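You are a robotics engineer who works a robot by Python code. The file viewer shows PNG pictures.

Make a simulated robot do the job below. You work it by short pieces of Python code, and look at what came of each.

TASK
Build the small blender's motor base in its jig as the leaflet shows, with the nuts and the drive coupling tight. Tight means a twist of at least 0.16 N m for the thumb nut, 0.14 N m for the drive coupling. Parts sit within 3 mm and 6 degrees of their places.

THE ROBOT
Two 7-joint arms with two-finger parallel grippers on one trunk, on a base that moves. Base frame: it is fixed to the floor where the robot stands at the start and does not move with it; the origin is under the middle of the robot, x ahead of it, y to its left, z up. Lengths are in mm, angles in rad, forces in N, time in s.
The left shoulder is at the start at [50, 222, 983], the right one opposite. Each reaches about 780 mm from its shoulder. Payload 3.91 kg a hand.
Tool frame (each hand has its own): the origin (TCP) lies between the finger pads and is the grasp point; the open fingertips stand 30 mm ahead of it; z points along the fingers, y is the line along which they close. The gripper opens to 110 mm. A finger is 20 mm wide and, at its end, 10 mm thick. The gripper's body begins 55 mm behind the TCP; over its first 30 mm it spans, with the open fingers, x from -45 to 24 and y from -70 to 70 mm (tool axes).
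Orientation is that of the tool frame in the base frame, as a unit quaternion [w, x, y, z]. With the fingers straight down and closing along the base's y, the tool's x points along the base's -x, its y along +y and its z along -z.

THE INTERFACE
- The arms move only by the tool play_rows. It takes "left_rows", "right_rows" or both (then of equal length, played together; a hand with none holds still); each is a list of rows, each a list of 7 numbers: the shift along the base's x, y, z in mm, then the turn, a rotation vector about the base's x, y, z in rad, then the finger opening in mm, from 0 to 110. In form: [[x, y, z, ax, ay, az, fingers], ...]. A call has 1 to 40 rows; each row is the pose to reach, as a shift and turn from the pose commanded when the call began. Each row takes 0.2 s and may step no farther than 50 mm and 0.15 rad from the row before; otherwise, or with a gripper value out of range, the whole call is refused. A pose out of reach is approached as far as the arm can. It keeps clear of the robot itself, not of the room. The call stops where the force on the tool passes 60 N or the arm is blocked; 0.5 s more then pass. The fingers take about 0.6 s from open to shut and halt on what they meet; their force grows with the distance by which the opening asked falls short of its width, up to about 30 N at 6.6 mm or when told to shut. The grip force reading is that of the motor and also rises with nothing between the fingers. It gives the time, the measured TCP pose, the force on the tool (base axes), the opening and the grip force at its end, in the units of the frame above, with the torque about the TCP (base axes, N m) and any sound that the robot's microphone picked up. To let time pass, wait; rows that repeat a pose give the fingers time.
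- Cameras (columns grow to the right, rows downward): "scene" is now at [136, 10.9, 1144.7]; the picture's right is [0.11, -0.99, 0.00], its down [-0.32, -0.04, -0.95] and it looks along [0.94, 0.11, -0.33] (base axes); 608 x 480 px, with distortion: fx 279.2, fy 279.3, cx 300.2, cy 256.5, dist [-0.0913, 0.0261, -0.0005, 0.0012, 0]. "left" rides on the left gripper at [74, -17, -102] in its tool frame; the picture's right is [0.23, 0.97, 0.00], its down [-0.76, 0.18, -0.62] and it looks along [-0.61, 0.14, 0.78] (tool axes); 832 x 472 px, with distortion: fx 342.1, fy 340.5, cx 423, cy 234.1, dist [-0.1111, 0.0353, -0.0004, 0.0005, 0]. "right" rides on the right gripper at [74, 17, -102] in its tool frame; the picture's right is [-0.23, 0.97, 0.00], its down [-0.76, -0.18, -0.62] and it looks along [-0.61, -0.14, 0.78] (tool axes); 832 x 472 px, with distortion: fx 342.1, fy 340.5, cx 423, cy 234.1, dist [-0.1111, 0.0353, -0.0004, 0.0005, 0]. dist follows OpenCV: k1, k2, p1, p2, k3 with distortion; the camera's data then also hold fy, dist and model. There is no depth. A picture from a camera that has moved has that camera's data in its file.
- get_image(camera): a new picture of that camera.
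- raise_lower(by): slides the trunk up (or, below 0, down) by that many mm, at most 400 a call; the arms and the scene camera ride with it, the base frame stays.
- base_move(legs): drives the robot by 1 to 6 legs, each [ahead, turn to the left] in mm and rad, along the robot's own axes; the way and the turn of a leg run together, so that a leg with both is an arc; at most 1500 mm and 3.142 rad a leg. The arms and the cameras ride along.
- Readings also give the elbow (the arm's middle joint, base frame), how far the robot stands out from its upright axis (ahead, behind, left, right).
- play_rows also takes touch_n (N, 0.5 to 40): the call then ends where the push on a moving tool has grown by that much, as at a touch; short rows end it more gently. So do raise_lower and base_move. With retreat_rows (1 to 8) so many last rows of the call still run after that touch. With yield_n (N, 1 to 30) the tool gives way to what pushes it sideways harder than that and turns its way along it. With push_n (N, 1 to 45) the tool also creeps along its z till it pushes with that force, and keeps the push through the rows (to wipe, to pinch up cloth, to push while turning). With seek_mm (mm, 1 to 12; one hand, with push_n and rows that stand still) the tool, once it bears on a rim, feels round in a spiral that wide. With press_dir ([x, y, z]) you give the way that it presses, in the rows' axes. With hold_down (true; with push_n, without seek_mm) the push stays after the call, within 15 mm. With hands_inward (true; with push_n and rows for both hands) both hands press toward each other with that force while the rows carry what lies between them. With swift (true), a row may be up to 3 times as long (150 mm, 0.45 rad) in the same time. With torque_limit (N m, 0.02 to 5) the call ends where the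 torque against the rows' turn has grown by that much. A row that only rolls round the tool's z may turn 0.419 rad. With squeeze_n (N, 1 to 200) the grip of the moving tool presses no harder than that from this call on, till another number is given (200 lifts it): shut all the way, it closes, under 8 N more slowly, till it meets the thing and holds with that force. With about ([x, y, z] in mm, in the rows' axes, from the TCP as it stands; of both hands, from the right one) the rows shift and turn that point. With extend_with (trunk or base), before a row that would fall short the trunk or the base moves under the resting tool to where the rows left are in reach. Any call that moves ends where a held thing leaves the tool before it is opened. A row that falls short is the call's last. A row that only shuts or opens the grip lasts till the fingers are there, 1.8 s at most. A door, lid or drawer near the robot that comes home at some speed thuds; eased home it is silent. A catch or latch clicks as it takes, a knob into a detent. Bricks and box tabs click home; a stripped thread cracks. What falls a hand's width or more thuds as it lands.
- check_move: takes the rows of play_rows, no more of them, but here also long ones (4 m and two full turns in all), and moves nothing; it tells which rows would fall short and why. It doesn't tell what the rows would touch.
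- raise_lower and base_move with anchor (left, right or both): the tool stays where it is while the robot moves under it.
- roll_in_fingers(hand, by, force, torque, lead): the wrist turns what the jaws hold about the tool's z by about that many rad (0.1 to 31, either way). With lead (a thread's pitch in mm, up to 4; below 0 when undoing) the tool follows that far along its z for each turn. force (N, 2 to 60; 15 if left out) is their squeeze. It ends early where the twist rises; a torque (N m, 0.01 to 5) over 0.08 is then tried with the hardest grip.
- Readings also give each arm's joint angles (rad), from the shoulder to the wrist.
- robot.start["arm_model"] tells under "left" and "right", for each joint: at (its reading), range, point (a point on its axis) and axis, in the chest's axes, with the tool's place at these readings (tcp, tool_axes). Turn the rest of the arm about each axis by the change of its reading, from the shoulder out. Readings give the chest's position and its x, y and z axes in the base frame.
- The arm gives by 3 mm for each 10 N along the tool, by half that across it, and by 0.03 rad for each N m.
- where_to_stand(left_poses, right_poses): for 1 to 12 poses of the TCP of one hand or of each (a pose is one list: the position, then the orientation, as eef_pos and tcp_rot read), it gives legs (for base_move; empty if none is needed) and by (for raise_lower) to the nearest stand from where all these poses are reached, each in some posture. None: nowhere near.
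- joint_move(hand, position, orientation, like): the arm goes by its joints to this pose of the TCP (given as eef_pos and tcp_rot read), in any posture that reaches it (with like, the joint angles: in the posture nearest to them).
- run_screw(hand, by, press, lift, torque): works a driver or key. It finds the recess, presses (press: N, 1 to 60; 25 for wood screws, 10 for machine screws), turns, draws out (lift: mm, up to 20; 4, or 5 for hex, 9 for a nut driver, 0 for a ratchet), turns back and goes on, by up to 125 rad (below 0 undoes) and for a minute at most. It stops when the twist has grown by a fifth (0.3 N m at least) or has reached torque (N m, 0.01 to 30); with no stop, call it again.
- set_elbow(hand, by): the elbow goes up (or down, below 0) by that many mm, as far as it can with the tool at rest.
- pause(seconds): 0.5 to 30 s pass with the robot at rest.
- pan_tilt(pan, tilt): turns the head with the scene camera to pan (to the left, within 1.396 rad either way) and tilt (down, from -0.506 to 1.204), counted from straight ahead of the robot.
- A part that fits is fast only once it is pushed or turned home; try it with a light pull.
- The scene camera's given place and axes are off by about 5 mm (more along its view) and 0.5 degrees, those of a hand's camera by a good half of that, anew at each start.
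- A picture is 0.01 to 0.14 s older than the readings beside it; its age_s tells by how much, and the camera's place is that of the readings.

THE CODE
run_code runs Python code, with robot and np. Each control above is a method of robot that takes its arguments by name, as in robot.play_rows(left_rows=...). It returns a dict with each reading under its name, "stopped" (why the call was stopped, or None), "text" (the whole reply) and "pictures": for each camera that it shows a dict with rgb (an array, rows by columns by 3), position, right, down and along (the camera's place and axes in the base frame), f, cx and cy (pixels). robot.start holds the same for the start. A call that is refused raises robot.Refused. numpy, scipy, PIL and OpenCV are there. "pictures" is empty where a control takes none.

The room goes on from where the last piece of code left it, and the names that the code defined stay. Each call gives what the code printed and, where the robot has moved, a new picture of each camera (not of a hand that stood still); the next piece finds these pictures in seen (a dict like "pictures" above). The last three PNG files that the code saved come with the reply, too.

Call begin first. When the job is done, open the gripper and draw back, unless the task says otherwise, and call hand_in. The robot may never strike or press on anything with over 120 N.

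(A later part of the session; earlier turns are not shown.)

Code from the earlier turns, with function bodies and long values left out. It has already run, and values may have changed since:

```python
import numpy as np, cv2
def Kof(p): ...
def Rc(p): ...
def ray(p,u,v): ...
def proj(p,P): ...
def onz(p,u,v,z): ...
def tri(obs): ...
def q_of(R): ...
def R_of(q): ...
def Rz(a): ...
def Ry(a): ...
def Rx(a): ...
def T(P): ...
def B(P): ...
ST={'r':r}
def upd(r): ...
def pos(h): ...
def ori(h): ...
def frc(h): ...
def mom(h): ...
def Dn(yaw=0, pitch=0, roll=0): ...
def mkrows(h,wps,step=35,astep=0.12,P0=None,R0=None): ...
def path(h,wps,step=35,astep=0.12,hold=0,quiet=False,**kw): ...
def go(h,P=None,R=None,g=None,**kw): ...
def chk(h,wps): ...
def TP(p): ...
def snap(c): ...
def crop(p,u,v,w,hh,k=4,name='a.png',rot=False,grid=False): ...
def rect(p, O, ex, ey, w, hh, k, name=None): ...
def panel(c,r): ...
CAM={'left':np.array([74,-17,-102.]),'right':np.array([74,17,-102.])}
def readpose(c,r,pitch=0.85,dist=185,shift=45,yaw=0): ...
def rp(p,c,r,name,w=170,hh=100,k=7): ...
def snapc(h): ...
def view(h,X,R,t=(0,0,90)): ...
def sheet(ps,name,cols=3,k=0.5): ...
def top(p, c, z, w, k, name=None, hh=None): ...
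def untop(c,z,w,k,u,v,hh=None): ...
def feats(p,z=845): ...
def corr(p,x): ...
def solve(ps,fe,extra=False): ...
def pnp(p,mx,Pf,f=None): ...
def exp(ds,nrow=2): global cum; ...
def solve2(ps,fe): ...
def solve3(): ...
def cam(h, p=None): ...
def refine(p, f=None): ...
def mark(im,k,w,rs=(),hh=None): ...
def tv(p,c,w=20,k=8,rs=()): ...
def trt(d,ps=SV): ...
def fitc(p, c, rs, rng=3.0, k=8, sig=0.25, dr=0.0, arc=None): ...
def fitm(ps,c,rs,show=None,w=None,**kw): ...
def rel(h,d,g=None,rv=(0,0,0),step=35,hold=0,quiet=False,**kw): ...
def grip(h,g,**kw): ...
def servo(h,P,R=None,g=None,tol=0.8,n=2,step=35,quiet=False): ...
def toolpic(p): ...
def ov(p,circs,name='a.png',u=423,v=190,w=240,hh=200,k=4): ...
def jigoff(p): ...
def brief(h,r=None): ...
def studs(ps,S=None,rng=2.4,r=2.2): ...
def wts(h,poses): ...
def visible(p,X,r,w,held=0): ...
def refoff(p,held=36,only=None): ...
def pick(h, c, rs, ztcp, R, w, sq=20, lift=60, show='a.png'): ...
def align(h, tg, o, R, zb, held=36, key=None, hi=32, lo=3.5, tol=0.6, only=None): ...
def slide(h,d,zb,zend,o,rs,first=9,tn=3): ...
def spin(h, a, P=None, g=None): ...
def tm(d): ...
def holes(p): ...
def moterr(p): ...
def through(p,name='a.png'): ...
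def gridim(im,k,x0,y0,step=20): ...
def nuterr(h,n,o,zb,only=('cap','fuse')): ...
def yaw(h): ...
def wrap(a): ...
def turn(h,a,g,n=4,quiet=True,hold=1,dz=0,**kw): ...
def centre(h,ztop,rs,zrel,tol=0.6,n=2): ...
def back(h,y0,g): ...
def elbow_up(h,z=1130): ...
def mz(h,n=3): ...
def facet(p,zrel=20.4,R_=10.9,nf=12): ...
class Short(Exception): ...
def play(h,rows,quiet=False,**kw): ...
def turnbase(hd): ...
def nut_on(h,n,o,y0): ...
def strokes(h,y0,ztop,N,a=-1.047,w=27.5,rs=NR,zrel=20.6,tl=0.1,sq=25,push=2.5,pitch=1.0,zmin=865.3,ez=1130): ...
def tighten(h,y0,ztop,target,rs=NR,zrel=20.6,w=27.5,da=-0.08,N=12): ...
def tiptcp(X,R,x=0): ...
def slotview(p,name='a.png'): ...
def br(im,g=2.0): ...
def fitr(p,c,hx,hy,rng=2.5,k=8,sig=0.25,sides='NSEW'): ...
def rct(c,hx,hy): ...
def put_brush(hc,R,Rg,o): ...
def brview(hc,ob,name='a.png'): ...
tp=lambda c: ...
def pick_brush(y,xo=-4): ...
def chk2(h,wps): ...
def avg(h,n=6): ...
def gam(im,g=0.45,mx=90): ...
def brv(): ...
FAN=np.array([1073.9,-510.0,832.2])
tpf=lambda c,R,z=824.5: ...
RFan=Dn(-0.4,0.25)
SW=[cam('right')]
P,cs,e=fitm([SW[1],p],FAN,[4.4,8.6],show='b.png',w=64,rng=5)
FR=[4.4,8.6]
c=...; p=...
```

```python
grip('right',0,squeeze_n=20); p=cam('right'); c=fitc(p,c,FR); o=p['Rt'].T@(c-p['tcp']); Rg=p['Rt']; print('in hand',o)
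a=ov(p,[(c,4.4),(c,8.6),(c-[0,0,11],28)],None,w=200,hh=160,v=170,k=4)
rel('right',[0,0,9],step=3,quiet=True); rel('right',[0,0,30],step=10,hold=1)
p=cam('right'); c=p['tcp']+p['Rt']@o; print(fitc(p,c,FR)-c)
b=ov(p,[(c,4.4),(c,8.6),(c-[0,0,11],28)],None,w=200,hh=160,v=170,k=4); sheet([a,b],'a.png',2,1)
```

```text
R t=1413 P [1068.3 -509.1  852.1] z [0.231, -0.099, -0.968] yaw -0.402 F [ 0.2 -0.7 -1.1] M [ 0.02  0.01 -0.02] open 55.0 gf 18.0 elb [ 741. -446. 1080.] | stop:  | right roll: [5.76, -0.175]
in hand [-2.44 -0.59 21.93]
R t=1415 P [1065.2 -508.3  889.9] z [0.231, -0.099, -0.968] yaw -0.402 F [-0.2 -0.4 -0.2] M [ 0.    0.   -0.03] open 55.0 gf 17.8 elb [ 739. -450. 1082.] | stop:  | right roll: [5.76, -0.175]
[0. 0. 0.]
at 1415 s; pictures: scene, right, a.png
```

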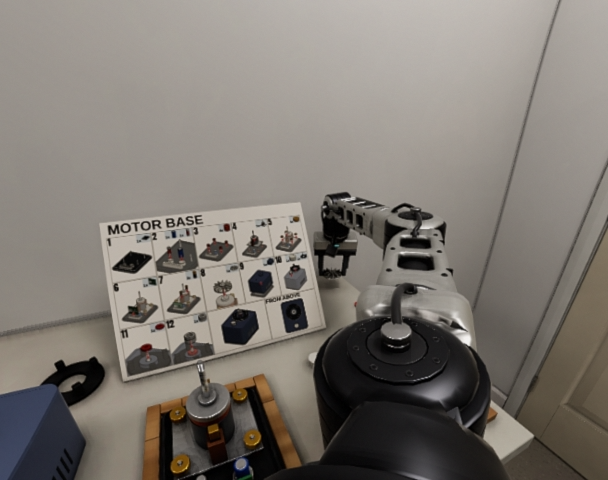

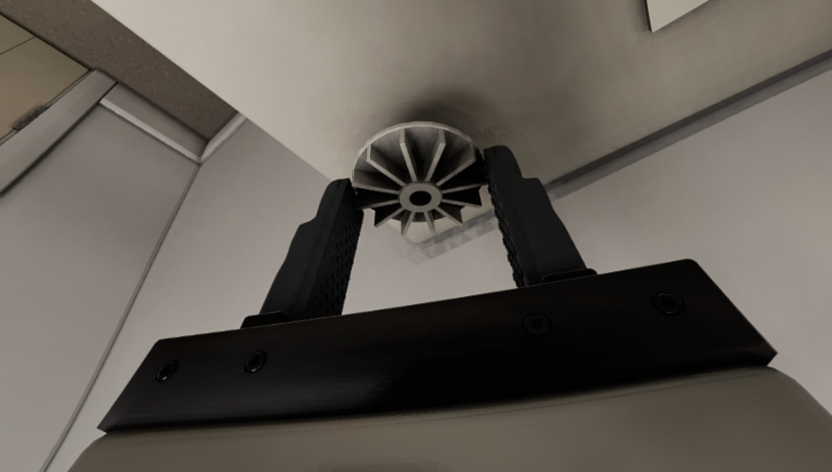

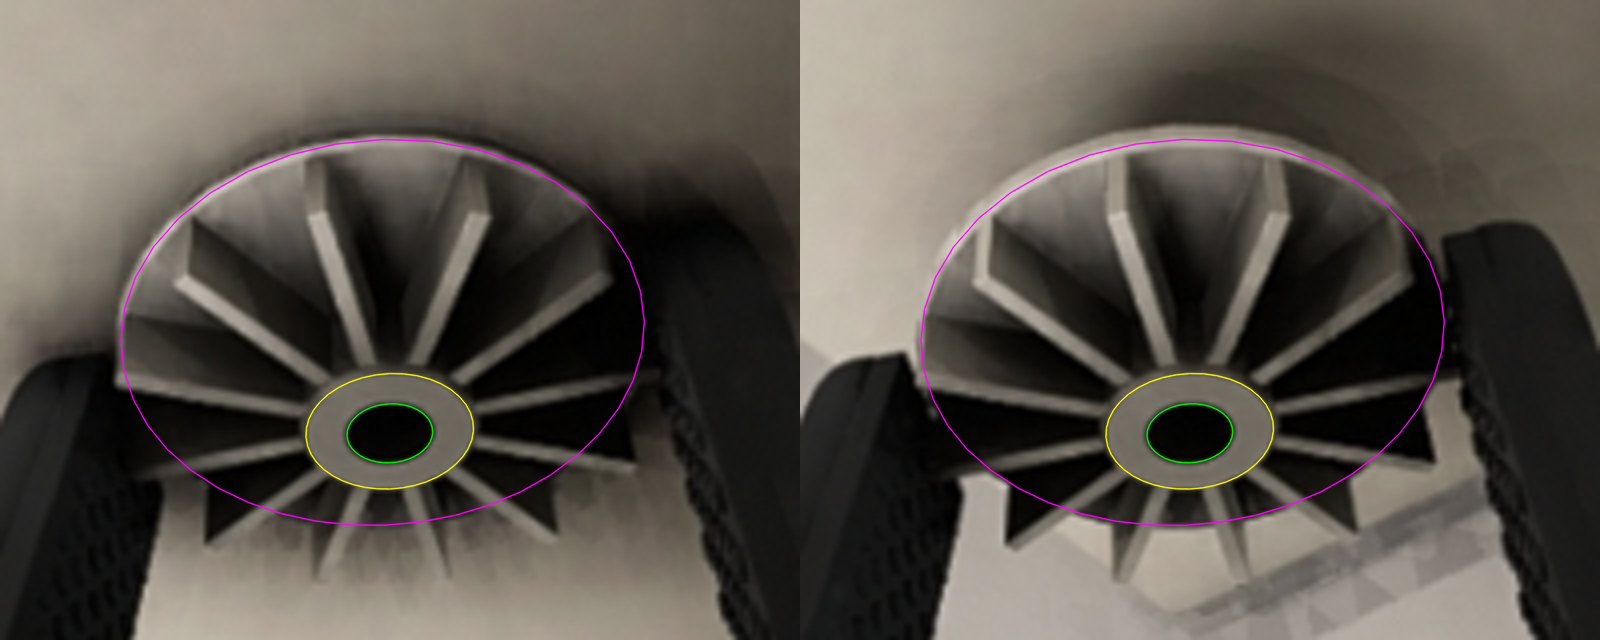

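```python
wp=[([1010,-520,920],RFan),([950,-525,950],RFan),([850,-480,980],RFan),([840,-200,1020],Dn(-0.1,0.25))]
print(chk2('right',wp)); path('right',wp,step=30,hold=1)
upd(robot.pan_tilt(pan=-0.098,tilt=0.698))
turnbase(0)
```

```text
every row is in reach
R t=1420 P [ 840.  -198.  1021.4] z [0.245, -0.028, -0.969] yaw -0.107 F [ 1.1 -0.1 -1.1] M [-0.01  0.02 -0.04] open 55.0 gf 18.3 elb [ 734. -452. 1097.] | stop:  | right roll: [4.712, -1.222]
None [346.4, -52.4, 0.21] [ 327.46 -128.46 1076.5 ]
R t=1424 P [ 609.8 -562.1 1022.1] z [0.14, -0.204, -0.969] yaw -0.965 F [-0.2 -0.2  0.3] M [ 0.02  0.03 -0.02] open 55.0 gf 17.8 elb [ 348. -649. 1097.] | stop:  | 
L t=1424 P [ 680.9  167.1 1088.8] z [0.004, -0.002, -1.0] yaw 1.498 F [ 0.3 -0.3 -0.3] M [ 0.01  0.01 -0.03] open 109.2 gf 0.0 elb [ 491.  357. 1161.] | stop:  |
at 1424 s; pictures: scene, right, left
```

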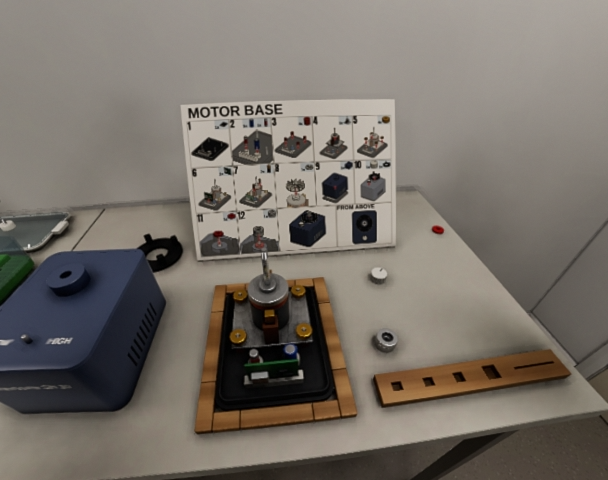

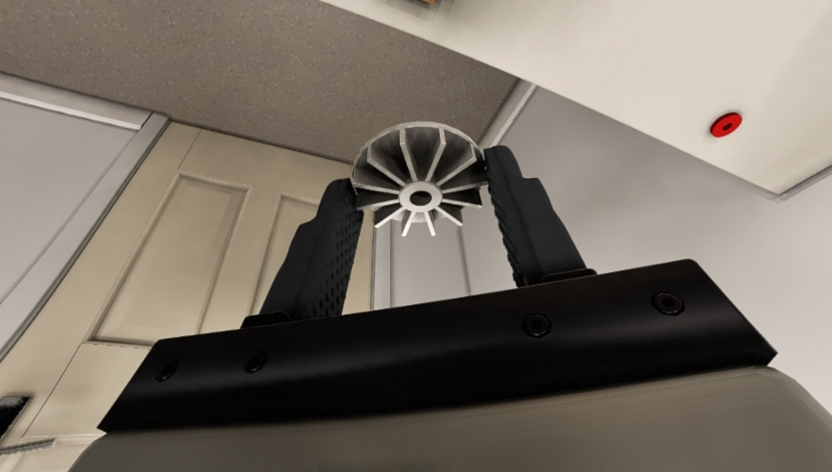

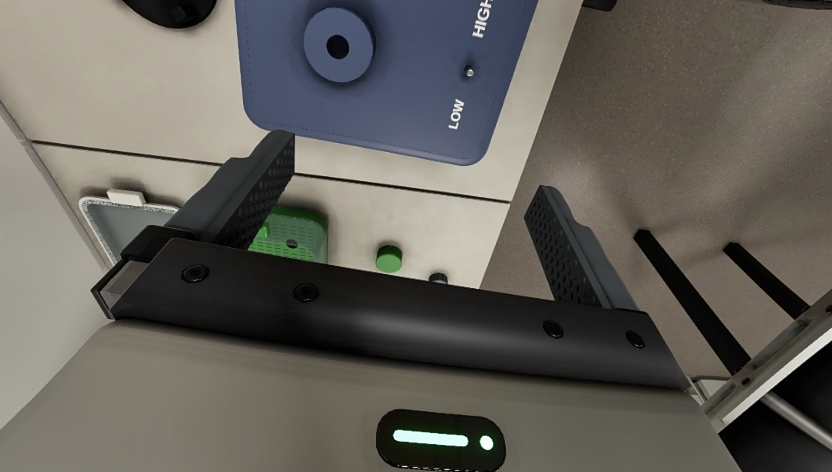

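```python
p=cam('right'); q=toolpic(p)
# hub top 1.3 mm higher along the same ray
cp=CAM['right']; up=Rg.T@[0,0,1.]; dirv=(cp-o); o2=o+dirv*1.3/(dirv@up); ob=o2-13.2*up; print(o2,ob)
SHF=np.array([722.3,-128.2,984.2]); RP=Rz(0.4-0.2)@Rg
tp=lambda dz,c=SHF: c+[0,0,dz]-RP@ob
wp=[([700,-400,1040],Rz(-0.2)@RP),([715,-200,1055],RP),(tp(45),RP)]; print(chk2('right',wp+[(tp(-58),RP)]))
```

```text
[-1.46 -0.37 20.33] [ 1.86 -0.35 33.11]
every row is in reach
at 1424 s; pictures: scene
```

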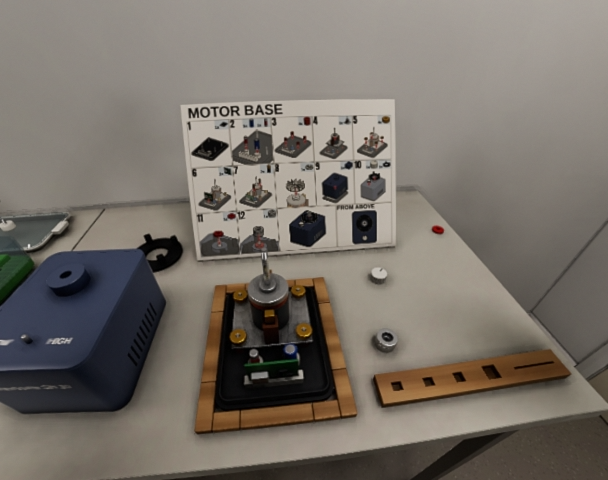

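```python
path('right',wp,step=30,hold=1); p=cam('right'); P45=p
c1=fitc(p,[722.3,-128.2,920.3],[27.3]); c2=fitc(p,[722.3,-128.2,925.5],[11]); c3=fitc(p,SHF,[3.6]); print(c1,c2,c3, p['tcp']+p['Rt']@ob)
ov(p,[(c1,27.3),(c2,11),(c3,3.6),(p['tcp']+p['Rt']@ob,28)],'a.png',w=220,hh=240,v=120,k=4)
```

```text
R t=1428 P [ 715.7 -124.4 1061. ] z [0.242, -0.053, -0.969] yaw -0.208 F [ 0.3 -0.5  0.5] M [ 0.03 -0.02  0.01] open 55.0 gf 17.9 elb [ 646. -398. 1194.] | stop:  | right roll: [4.887, -1.571]
[ 721.5 -128.1  920.3] [ 721.2 -128.4  925.5] [ 722.8 -129.2  984.2] [ 721.93 -126.21 1028.41]
at 1428 s; pictures: scene, right, a.png
```

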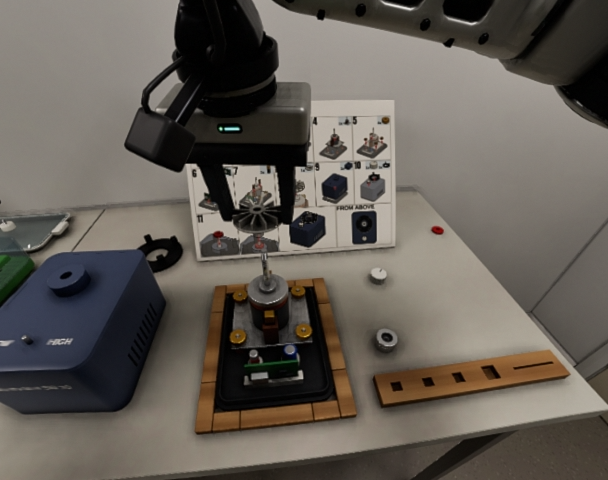

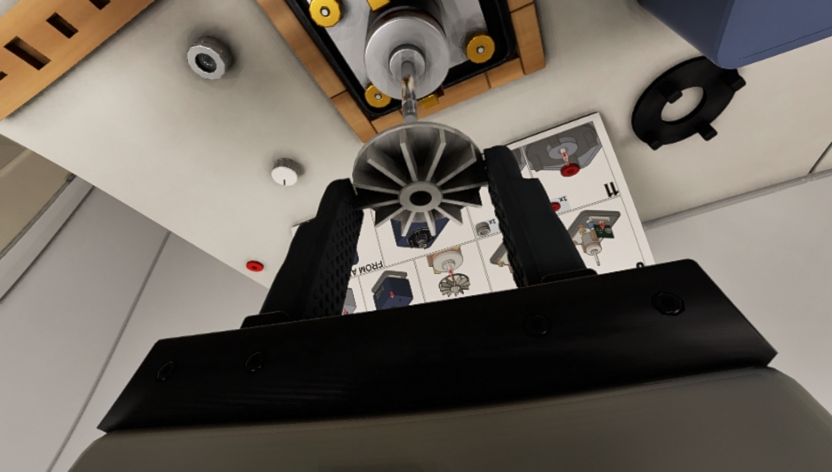

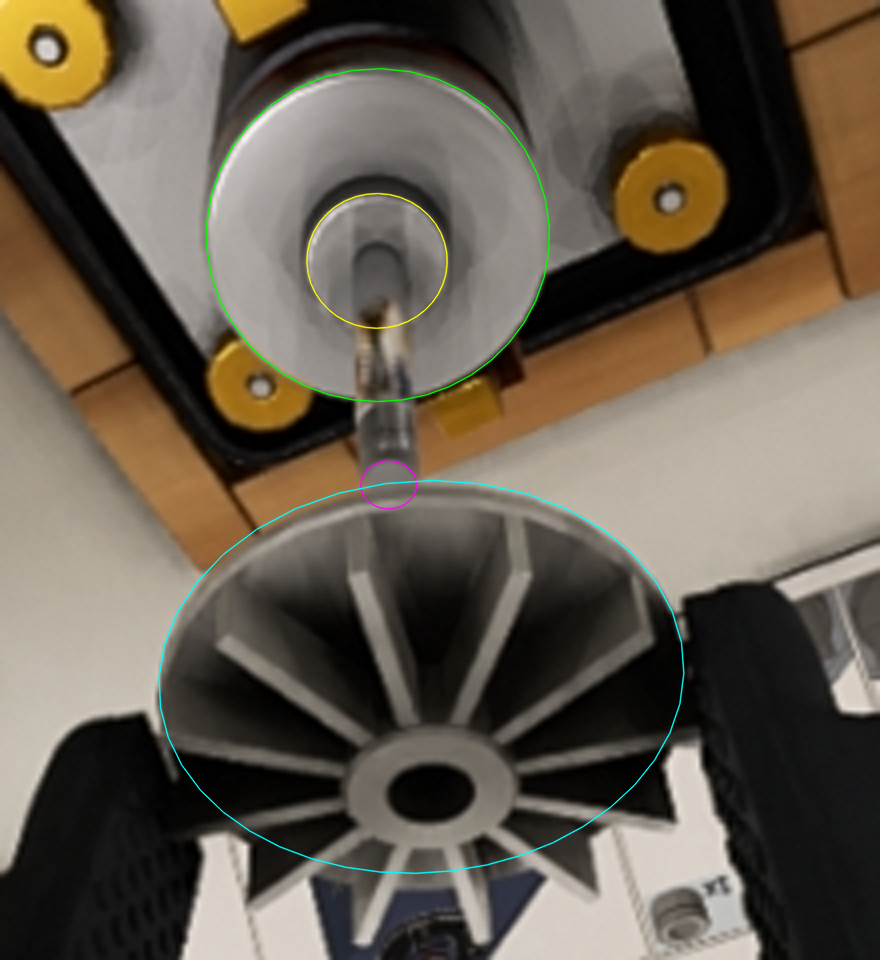

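```python
rel('right',[22,-4,0],hold=1,quiet=True); p2=cam('right')
print(fitc(p2,[722.3,-128.2,920.3],[27.3]),fitc(p2,[722.3,-128.2,925.5],[11]))
c3=fitc(p2,SHF,[3.6]); print(c3)
a=ov(p2,[(c3,3.6),([722.3,-128.2,984.2],4)],None,u=400,w=100,hh=130,v=65,k=6)
rel('right',[-22,4,15],hold=1,quiet=True); p3=cam('right'); c4=fitc(p3,SHF,[3.6]); print(c4,fitc(p3,[722.3,-128.2,920.3],[27.3]),fitc(p3,[722.3,-128.2,925.5],[11]))
b=ov(p3,[(c4,3.6),([722.3,-128.2,984.2],4)],None,u=410,w=100,hh=130,v=65,k=6); sheet([a,b],'a.png',2,1)
```

```text
[ 722.4 -127.8  920.3] [ 722.  -128.3  925.5]
[ 722.  -128.2  984.2]
[ 720.8 -128.6  984.2] [ 721.3 -128.2  920.3] [ 721.  -128.6  925.5]
at 1430 s; pictures: scene, right, a.png
```

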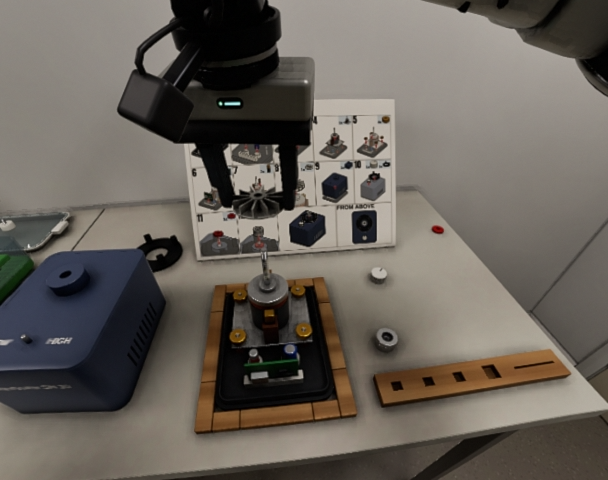

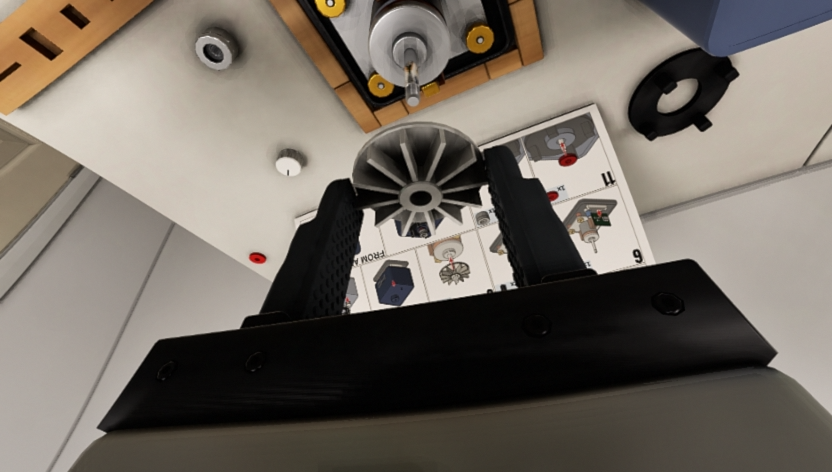

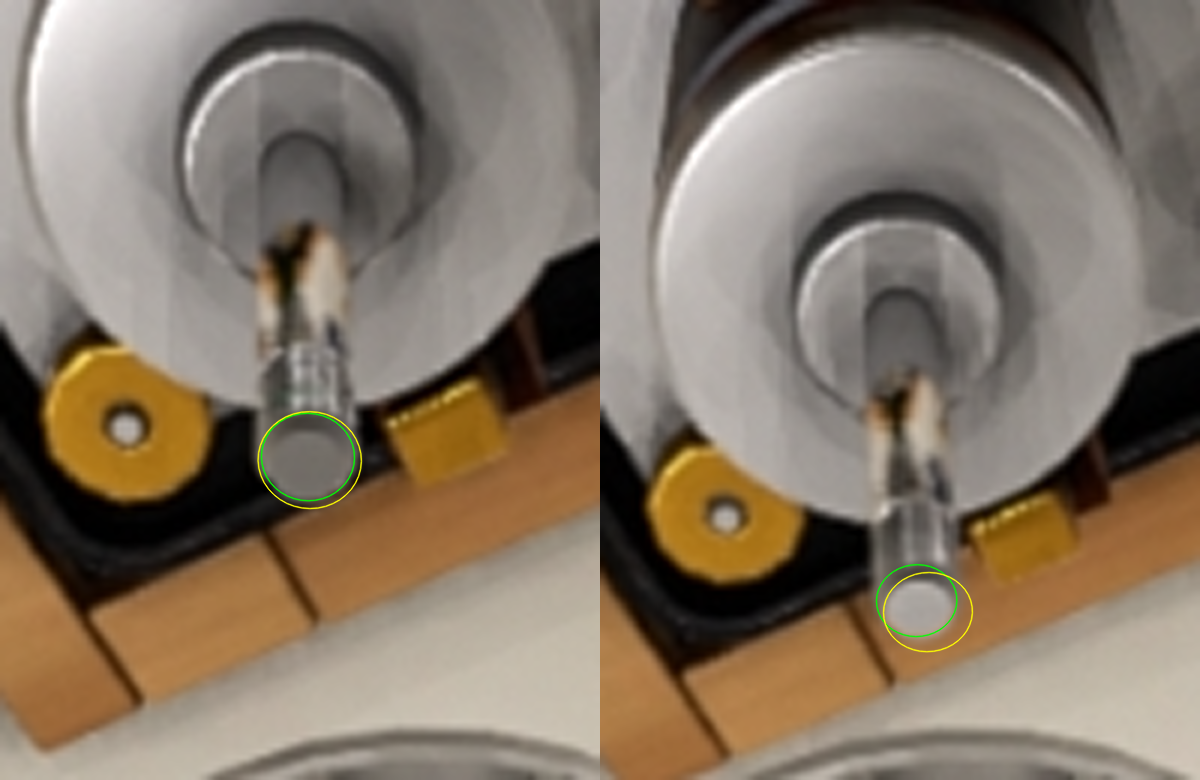

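```python
def fanerr():
    p=cam('right'); c1=fitc(p,[721.8,-128.2,920.3],[27.3],rng=2); c2=fitc(p,[721.5,-128.4,925.5],[11],rng=2)
    t=(c1[:2]+c2[:2])/2+[0.3,-0.25]; W=p['tcp']+p['Rt']@ob; d=t-W[:2]; print(c1,c2,'d',d,'above',W[2]-SHF[2],'tilt',(p['Rt']@up)[:2]); return p,d,W,c1,c2
servo('right',tp(20,np.array([721.6,-128.6,984.2])),RP,step=10,n=1,tol=1.2)
p,d,W,c1,c2=fanerr(); rel('right',[d[0],d[1],SHF[2]+4-W[2]],step=4,hold=1,quiet=True)
for i in range(4):
    p,d,W,c1,c2=fanerr()
    if np.linalg.norm(d)<0.6 or i==3: break
    rel('right',[d[0]*.7,d[1]*.7,0],hold=1,quiet=True)
ov(p,[(c1,27.3),(c2,11)],'a.png',w=220,hh=240,v=120,k=4)
```

```text
right at [ 716.65 -125.81 1037.1 ] err [1.36 1.11 0.38] rot [-1.  3.  4.] it 1 stop None
[ 722.3 -128.7  920.3] [ 722.2 -129.1  925.5] d [-0.32 -1.64] above 20.364718737896283 tilt [0. 0.]
[ 721.3 -128.1  920.3] [ 721.3 -128.5  925.5] d [0.34 0.16] above 5.181189837205466 tilt [ 0. -0.]
at 1433 s; pictures: scene, right, a.png
```

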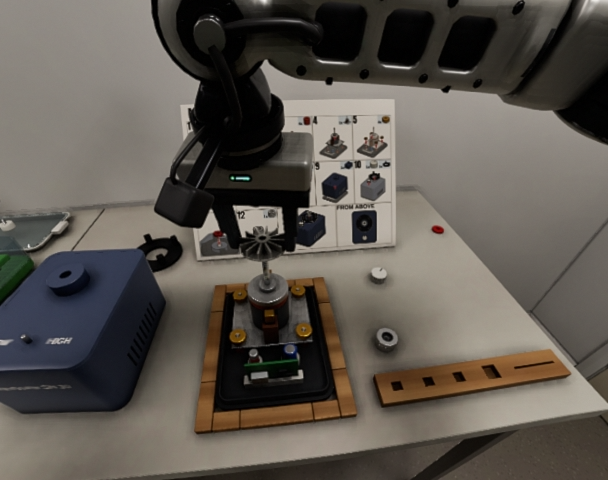

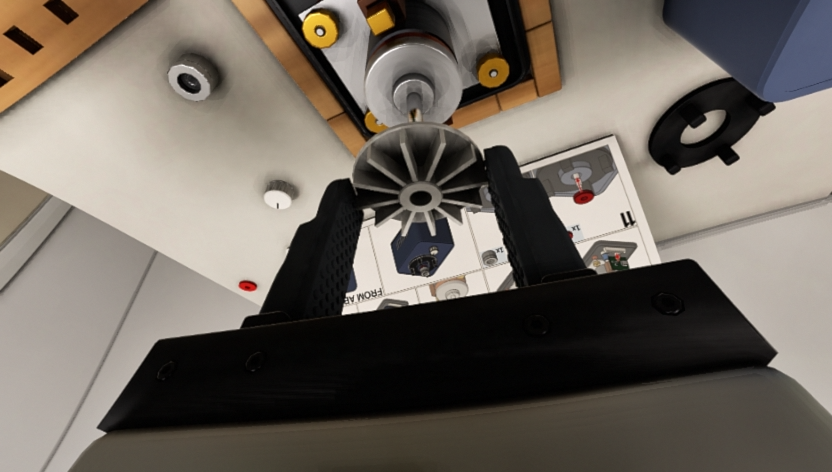

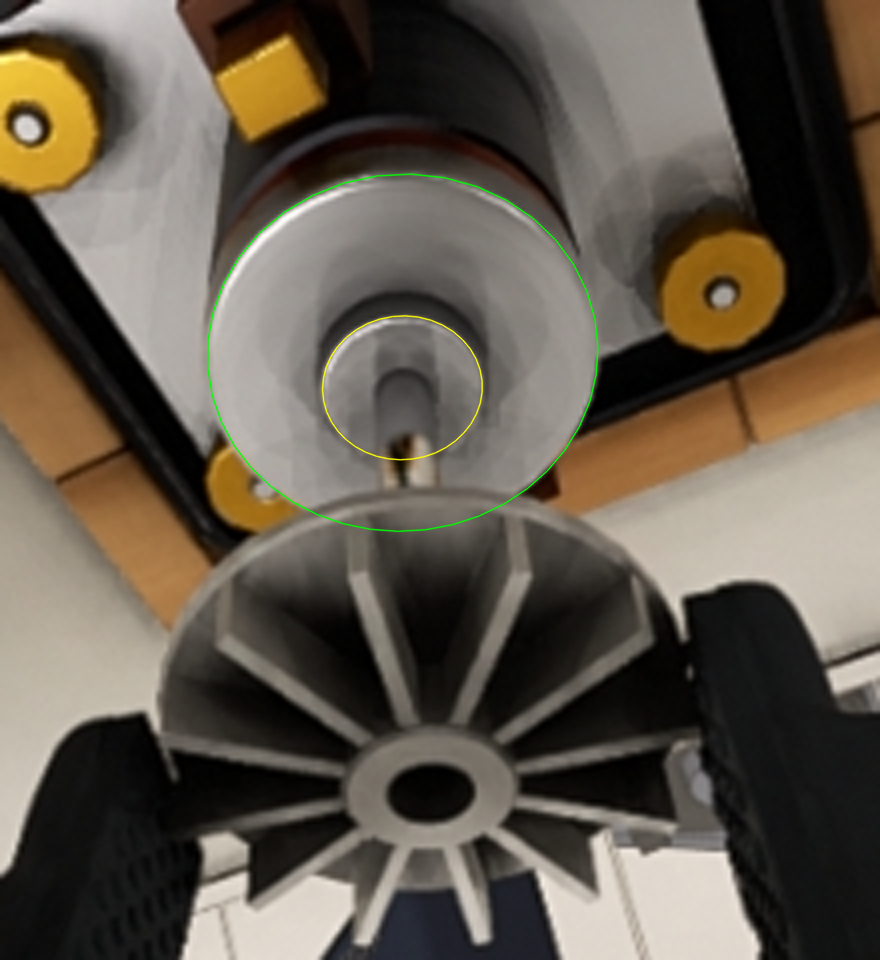

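```python
rel('right',[0.2,0.1,-22],step=1.2,touch_n=3,hold=1)
p=cam('right'); W=p['tcp']+p['Rt']@ob; print(W,W[2]-SHF[2]); c=p['tcp']+p['Rt']@o2; print(fitc(p,c,FR)-c)
ov(p,[(W,28),(c,8.6)],'a.png',w=220,hh=200,v=150,k=4)
```

```text
R t=1437 P [ 716.5 -128.   998.5] z [0.245, -0.052, -0.968] yaw -0.198 F [0.1 0.4 0.1] M [-0.03 -0.01  0.02] open 55.0 gf 18.0 elb [ 653. -408. 1173.] | stop:  | right roll: [4.887, -1.571]
[ 722.87 -129.26  966.51] -17.688706810669714
[-0.2  0.   0. ]
at 1437 s; pictures: scene, right, a.png
```

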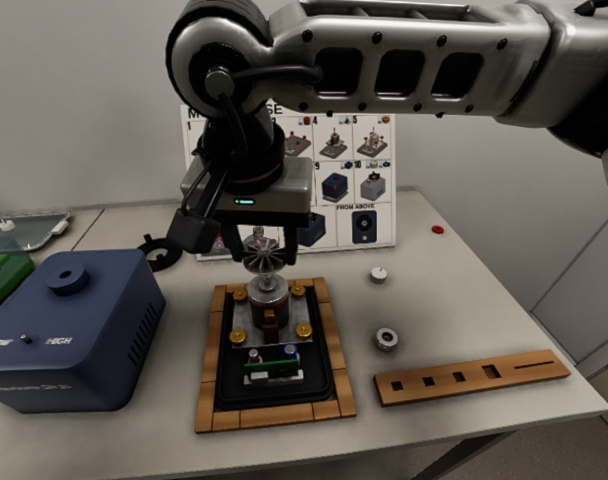

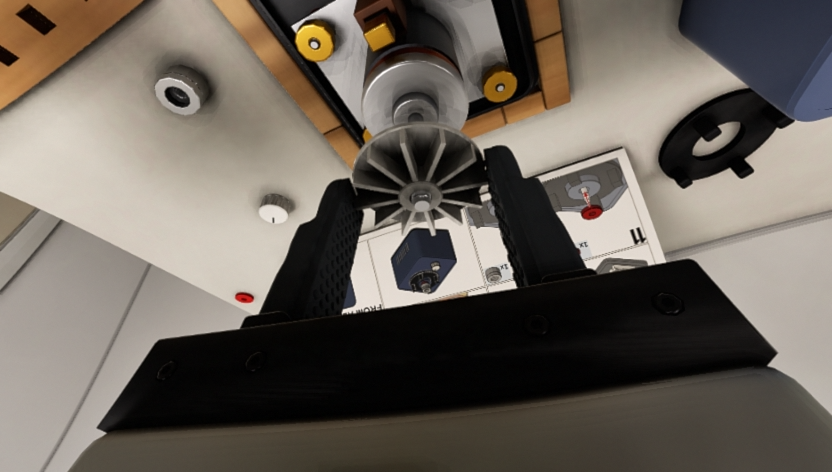

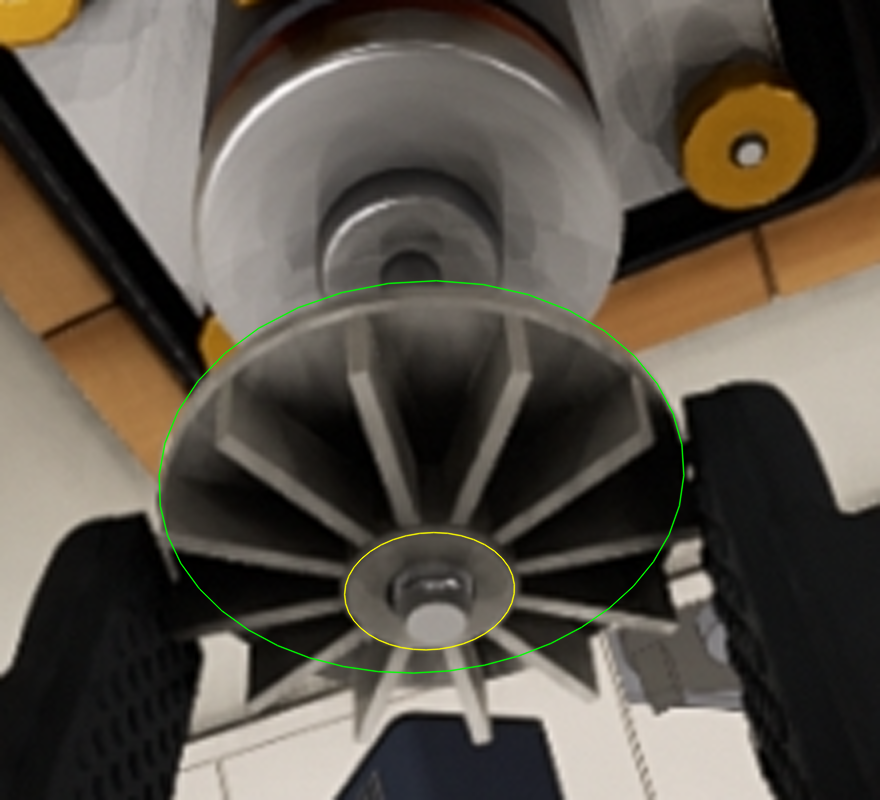

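```python
r=rel('right',[0,0.2,-46],step=1.6,touch_n=4,hold=1)
p=cam('right'); W=p['tcp']+p['Rt']@ob; print(W); c=p['tcp']+p['Rt']@o2
ov(p,[(W,28),(c,8.6)],'a.png',w=220,hh=200,v=170,k=4)
```

```text
R t=1443 P [ 717.3 -128.   958. ] z [0.245, -0.052, -0.968] yaw -0.198 F [0.5 0.1 1.3] M [-0.03  0.02 -0.01] open 55.0 gf 18.1 elb [ 656. -404. 1158.] | stop: stopped in row 29 (right hand): the force on the tool changed by as much as was asked | right roll: [4.363, -1.571]
[ 723.18 -129.38  925.48]
at 1443 s; pictures: scene, right, a.png
```

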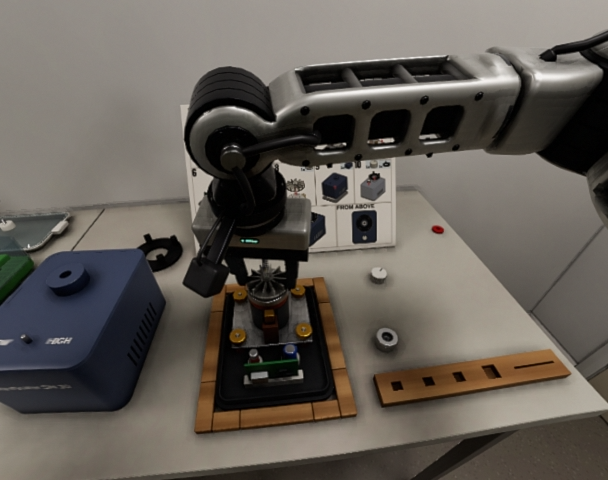

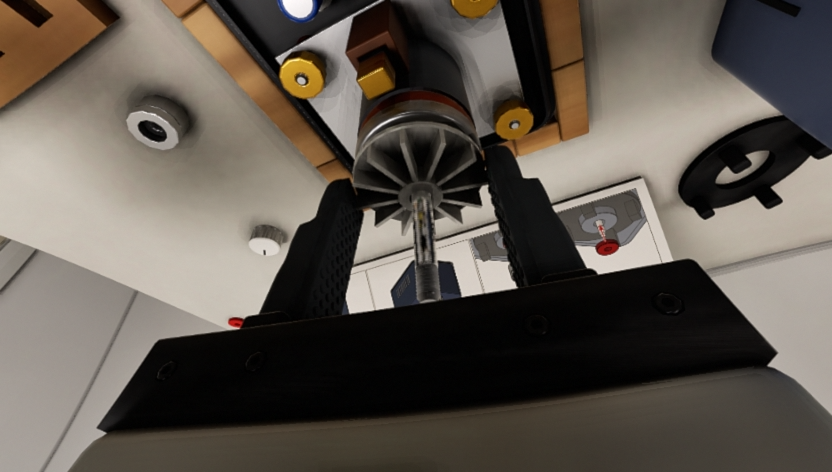

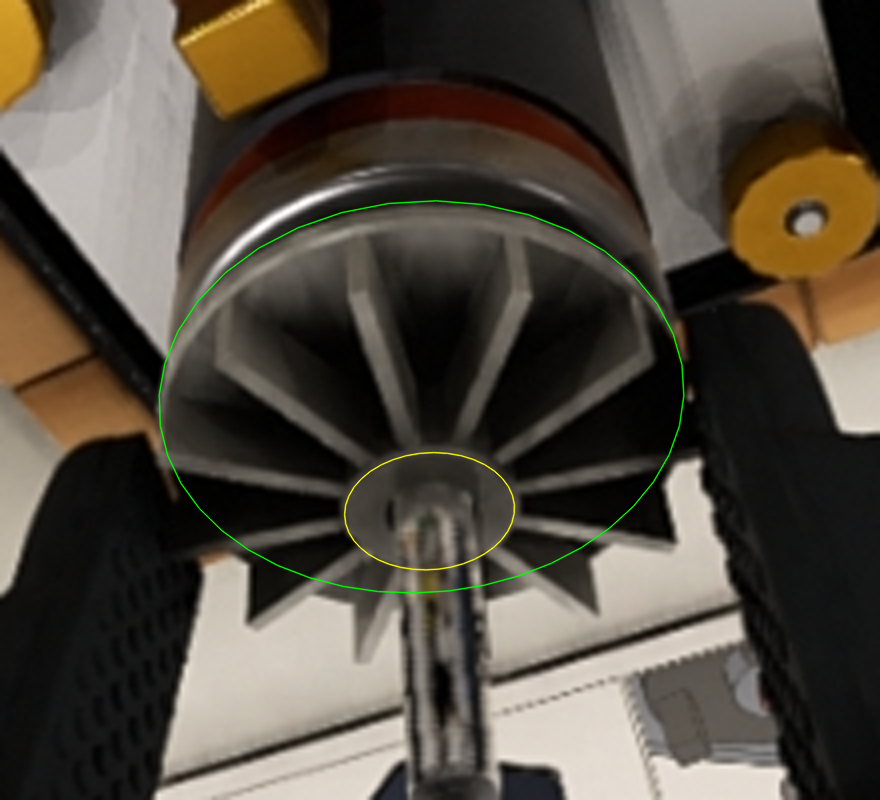

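```python
r=rel('right',[0,0,-6],step=0.8,touch_n=10,hold=1)
p=cam('right'); W=p['tcp']+p['Rt']@ob; print(W)
rel('right',[0,0,1.5],quiet=True); grip('right',72)
rel('right',[0,0,25],step=8,quiet=True); rel('right',[-10,0,60],step=25,hold=1)
p=cam('right'); c=fitc(p,[722,-128.4,938.7],[8.6]); print(c); ov(p,[(c,8.6),(c-[0,0,13.2],28)],'a.png',w=220,hh=200,v=110,k=4)
```

```text
R t=1445 P [ 717.  -127.8  958. ] z [0.249, -0.049, -0.967] yaw -0.196 F [-0.8  0.4 -0.5] M [ 0.03 -0.01  0.03] open 55.0 gf 17.3 elb [ 656. -404. 1158.] | stop: stopped in row 7 (right hand): the force on the tool changed by as much as was asked | right roll: [4.363, -1.571]
[ 722.66 -129.14  925.41]
R t=1447 P [ 716.4 -127.1  959.3] z [0.247, -0.049, -0.968] yaw -0.200 F [-0.1 -1.1  0.5] M [-0.01 -0.03 -0.02] open 72.0 gf 0.1 elb [ 656. -405. 1156.] | stop:  | right roll: [4.363, -1.571]
R t=1449 P [ 705.1 -126.9 1045. ] z [0.247, -0.05, -0.968] yaw -0.196 F [-0.2 -1.  -0.3] M [ 0.    0.   -0.01] open 72.0 gf 0.0 elb [ 642. -403. 1198.] | stop:  | right roll: [4.887, -1.571]
[ 721.5 -129.3  938.7]
at 1449 s; pictures: scene, right, a.png
```

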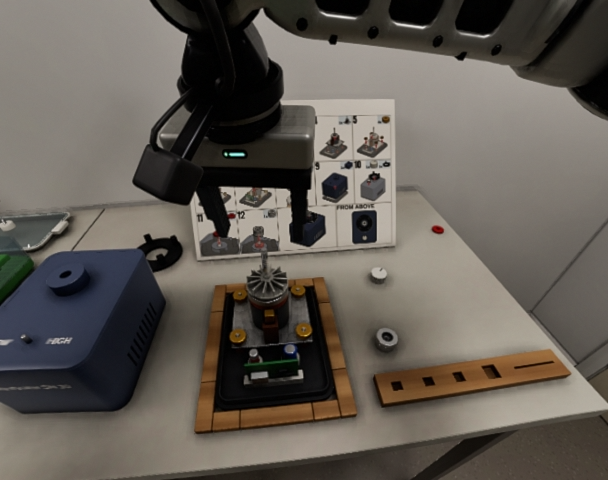

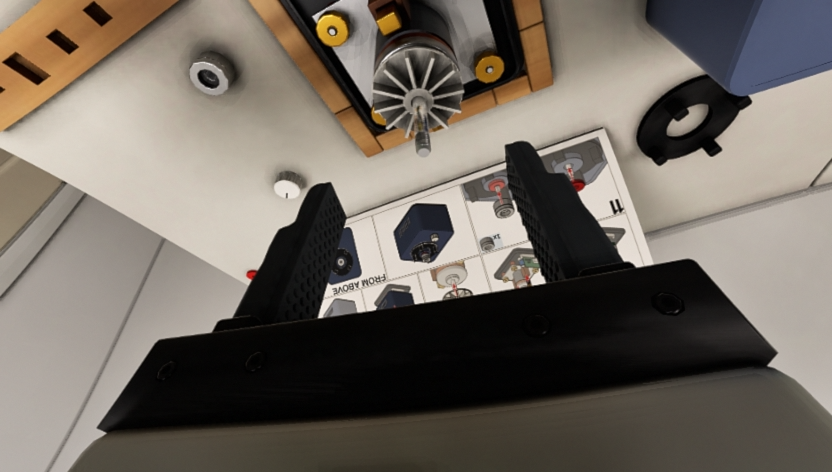

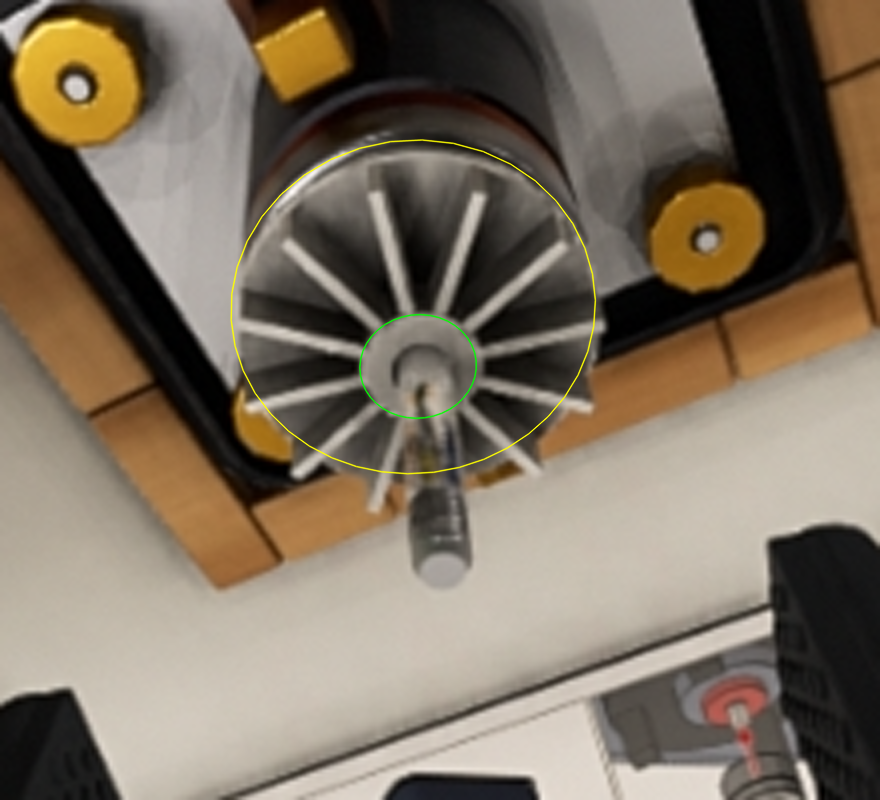

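```python
SP=[]
for P_,R_ in (([690,-150,1030],Dn(-0.2,-0.1)),([720,-180,1030],Dn(-np.pi/2,-0.15)),([700,-170,1030],Dn(-np.pi,0.0)),([700,-170,1030],Dn(-3*np.pi/2,0.0))):
    try:
        go('right',P_,R_,110,hold=1,quiet=True); SP.append(cam('right'))
    except Short: print('short',P_); break
brief('right'); sheet(SP,'a.png',2,1)
```

```text
R t=1459 P [ 699.2 -170.2 1029.7] z [0.002, -0.003, -1.0] yaw 1.566 F [ 0.2 -0.3 -0.3] M [ 0.   -0.04  0.01] open 110.2 gf 0.2 elb [ 570. -417. 1288.] | stop:  | right roll: [0.698, -5.934]
at 1459 s; pictures: scene, right, a.png
```

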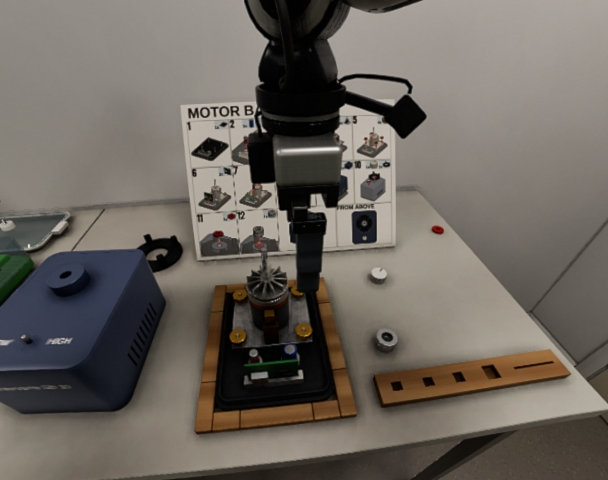

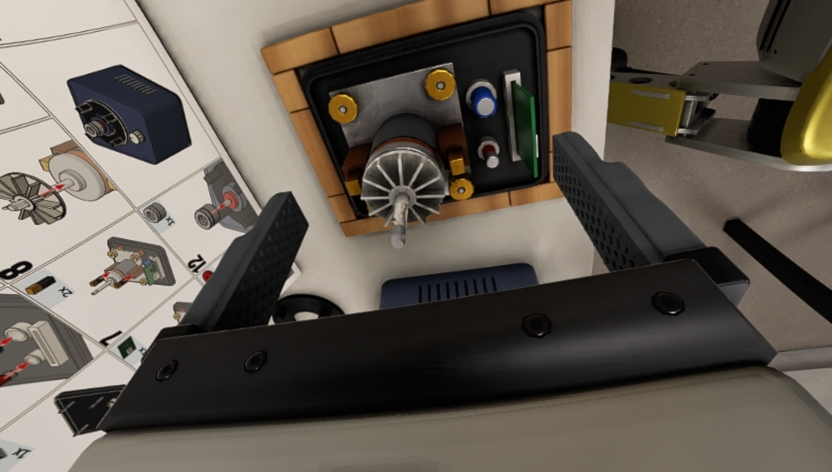

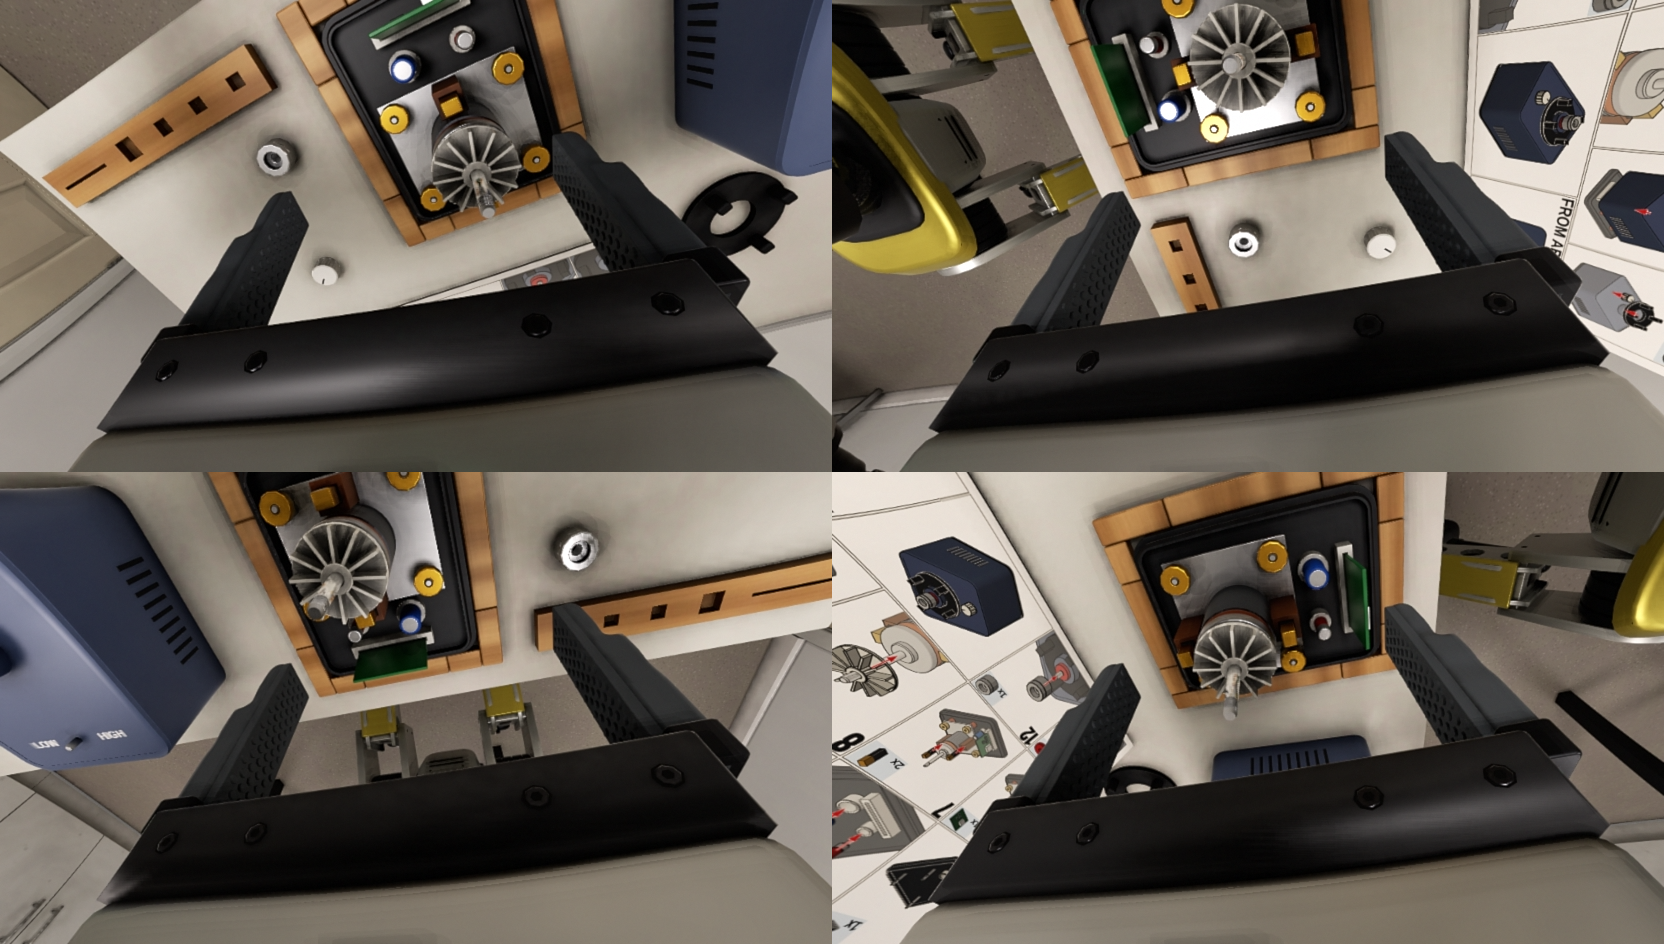

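```python
def tg(p,c,z,w,hh,k,step=10,g=0.6,mx=140):
    im=gam(top(p,c,z,w,k,hh=hh).astype(float),g,mx); return gridim(im,k,-w/2,-hh/2,step)
ims=[tg(p,[700,-128],836,200,250,4,20) for p in SP]
sheet(ims[:2],'a.png',2,1); sheet(ims[2:],'b.png',2,1)
```

```text
at 1459 s; pictures: a.png, b.png
```

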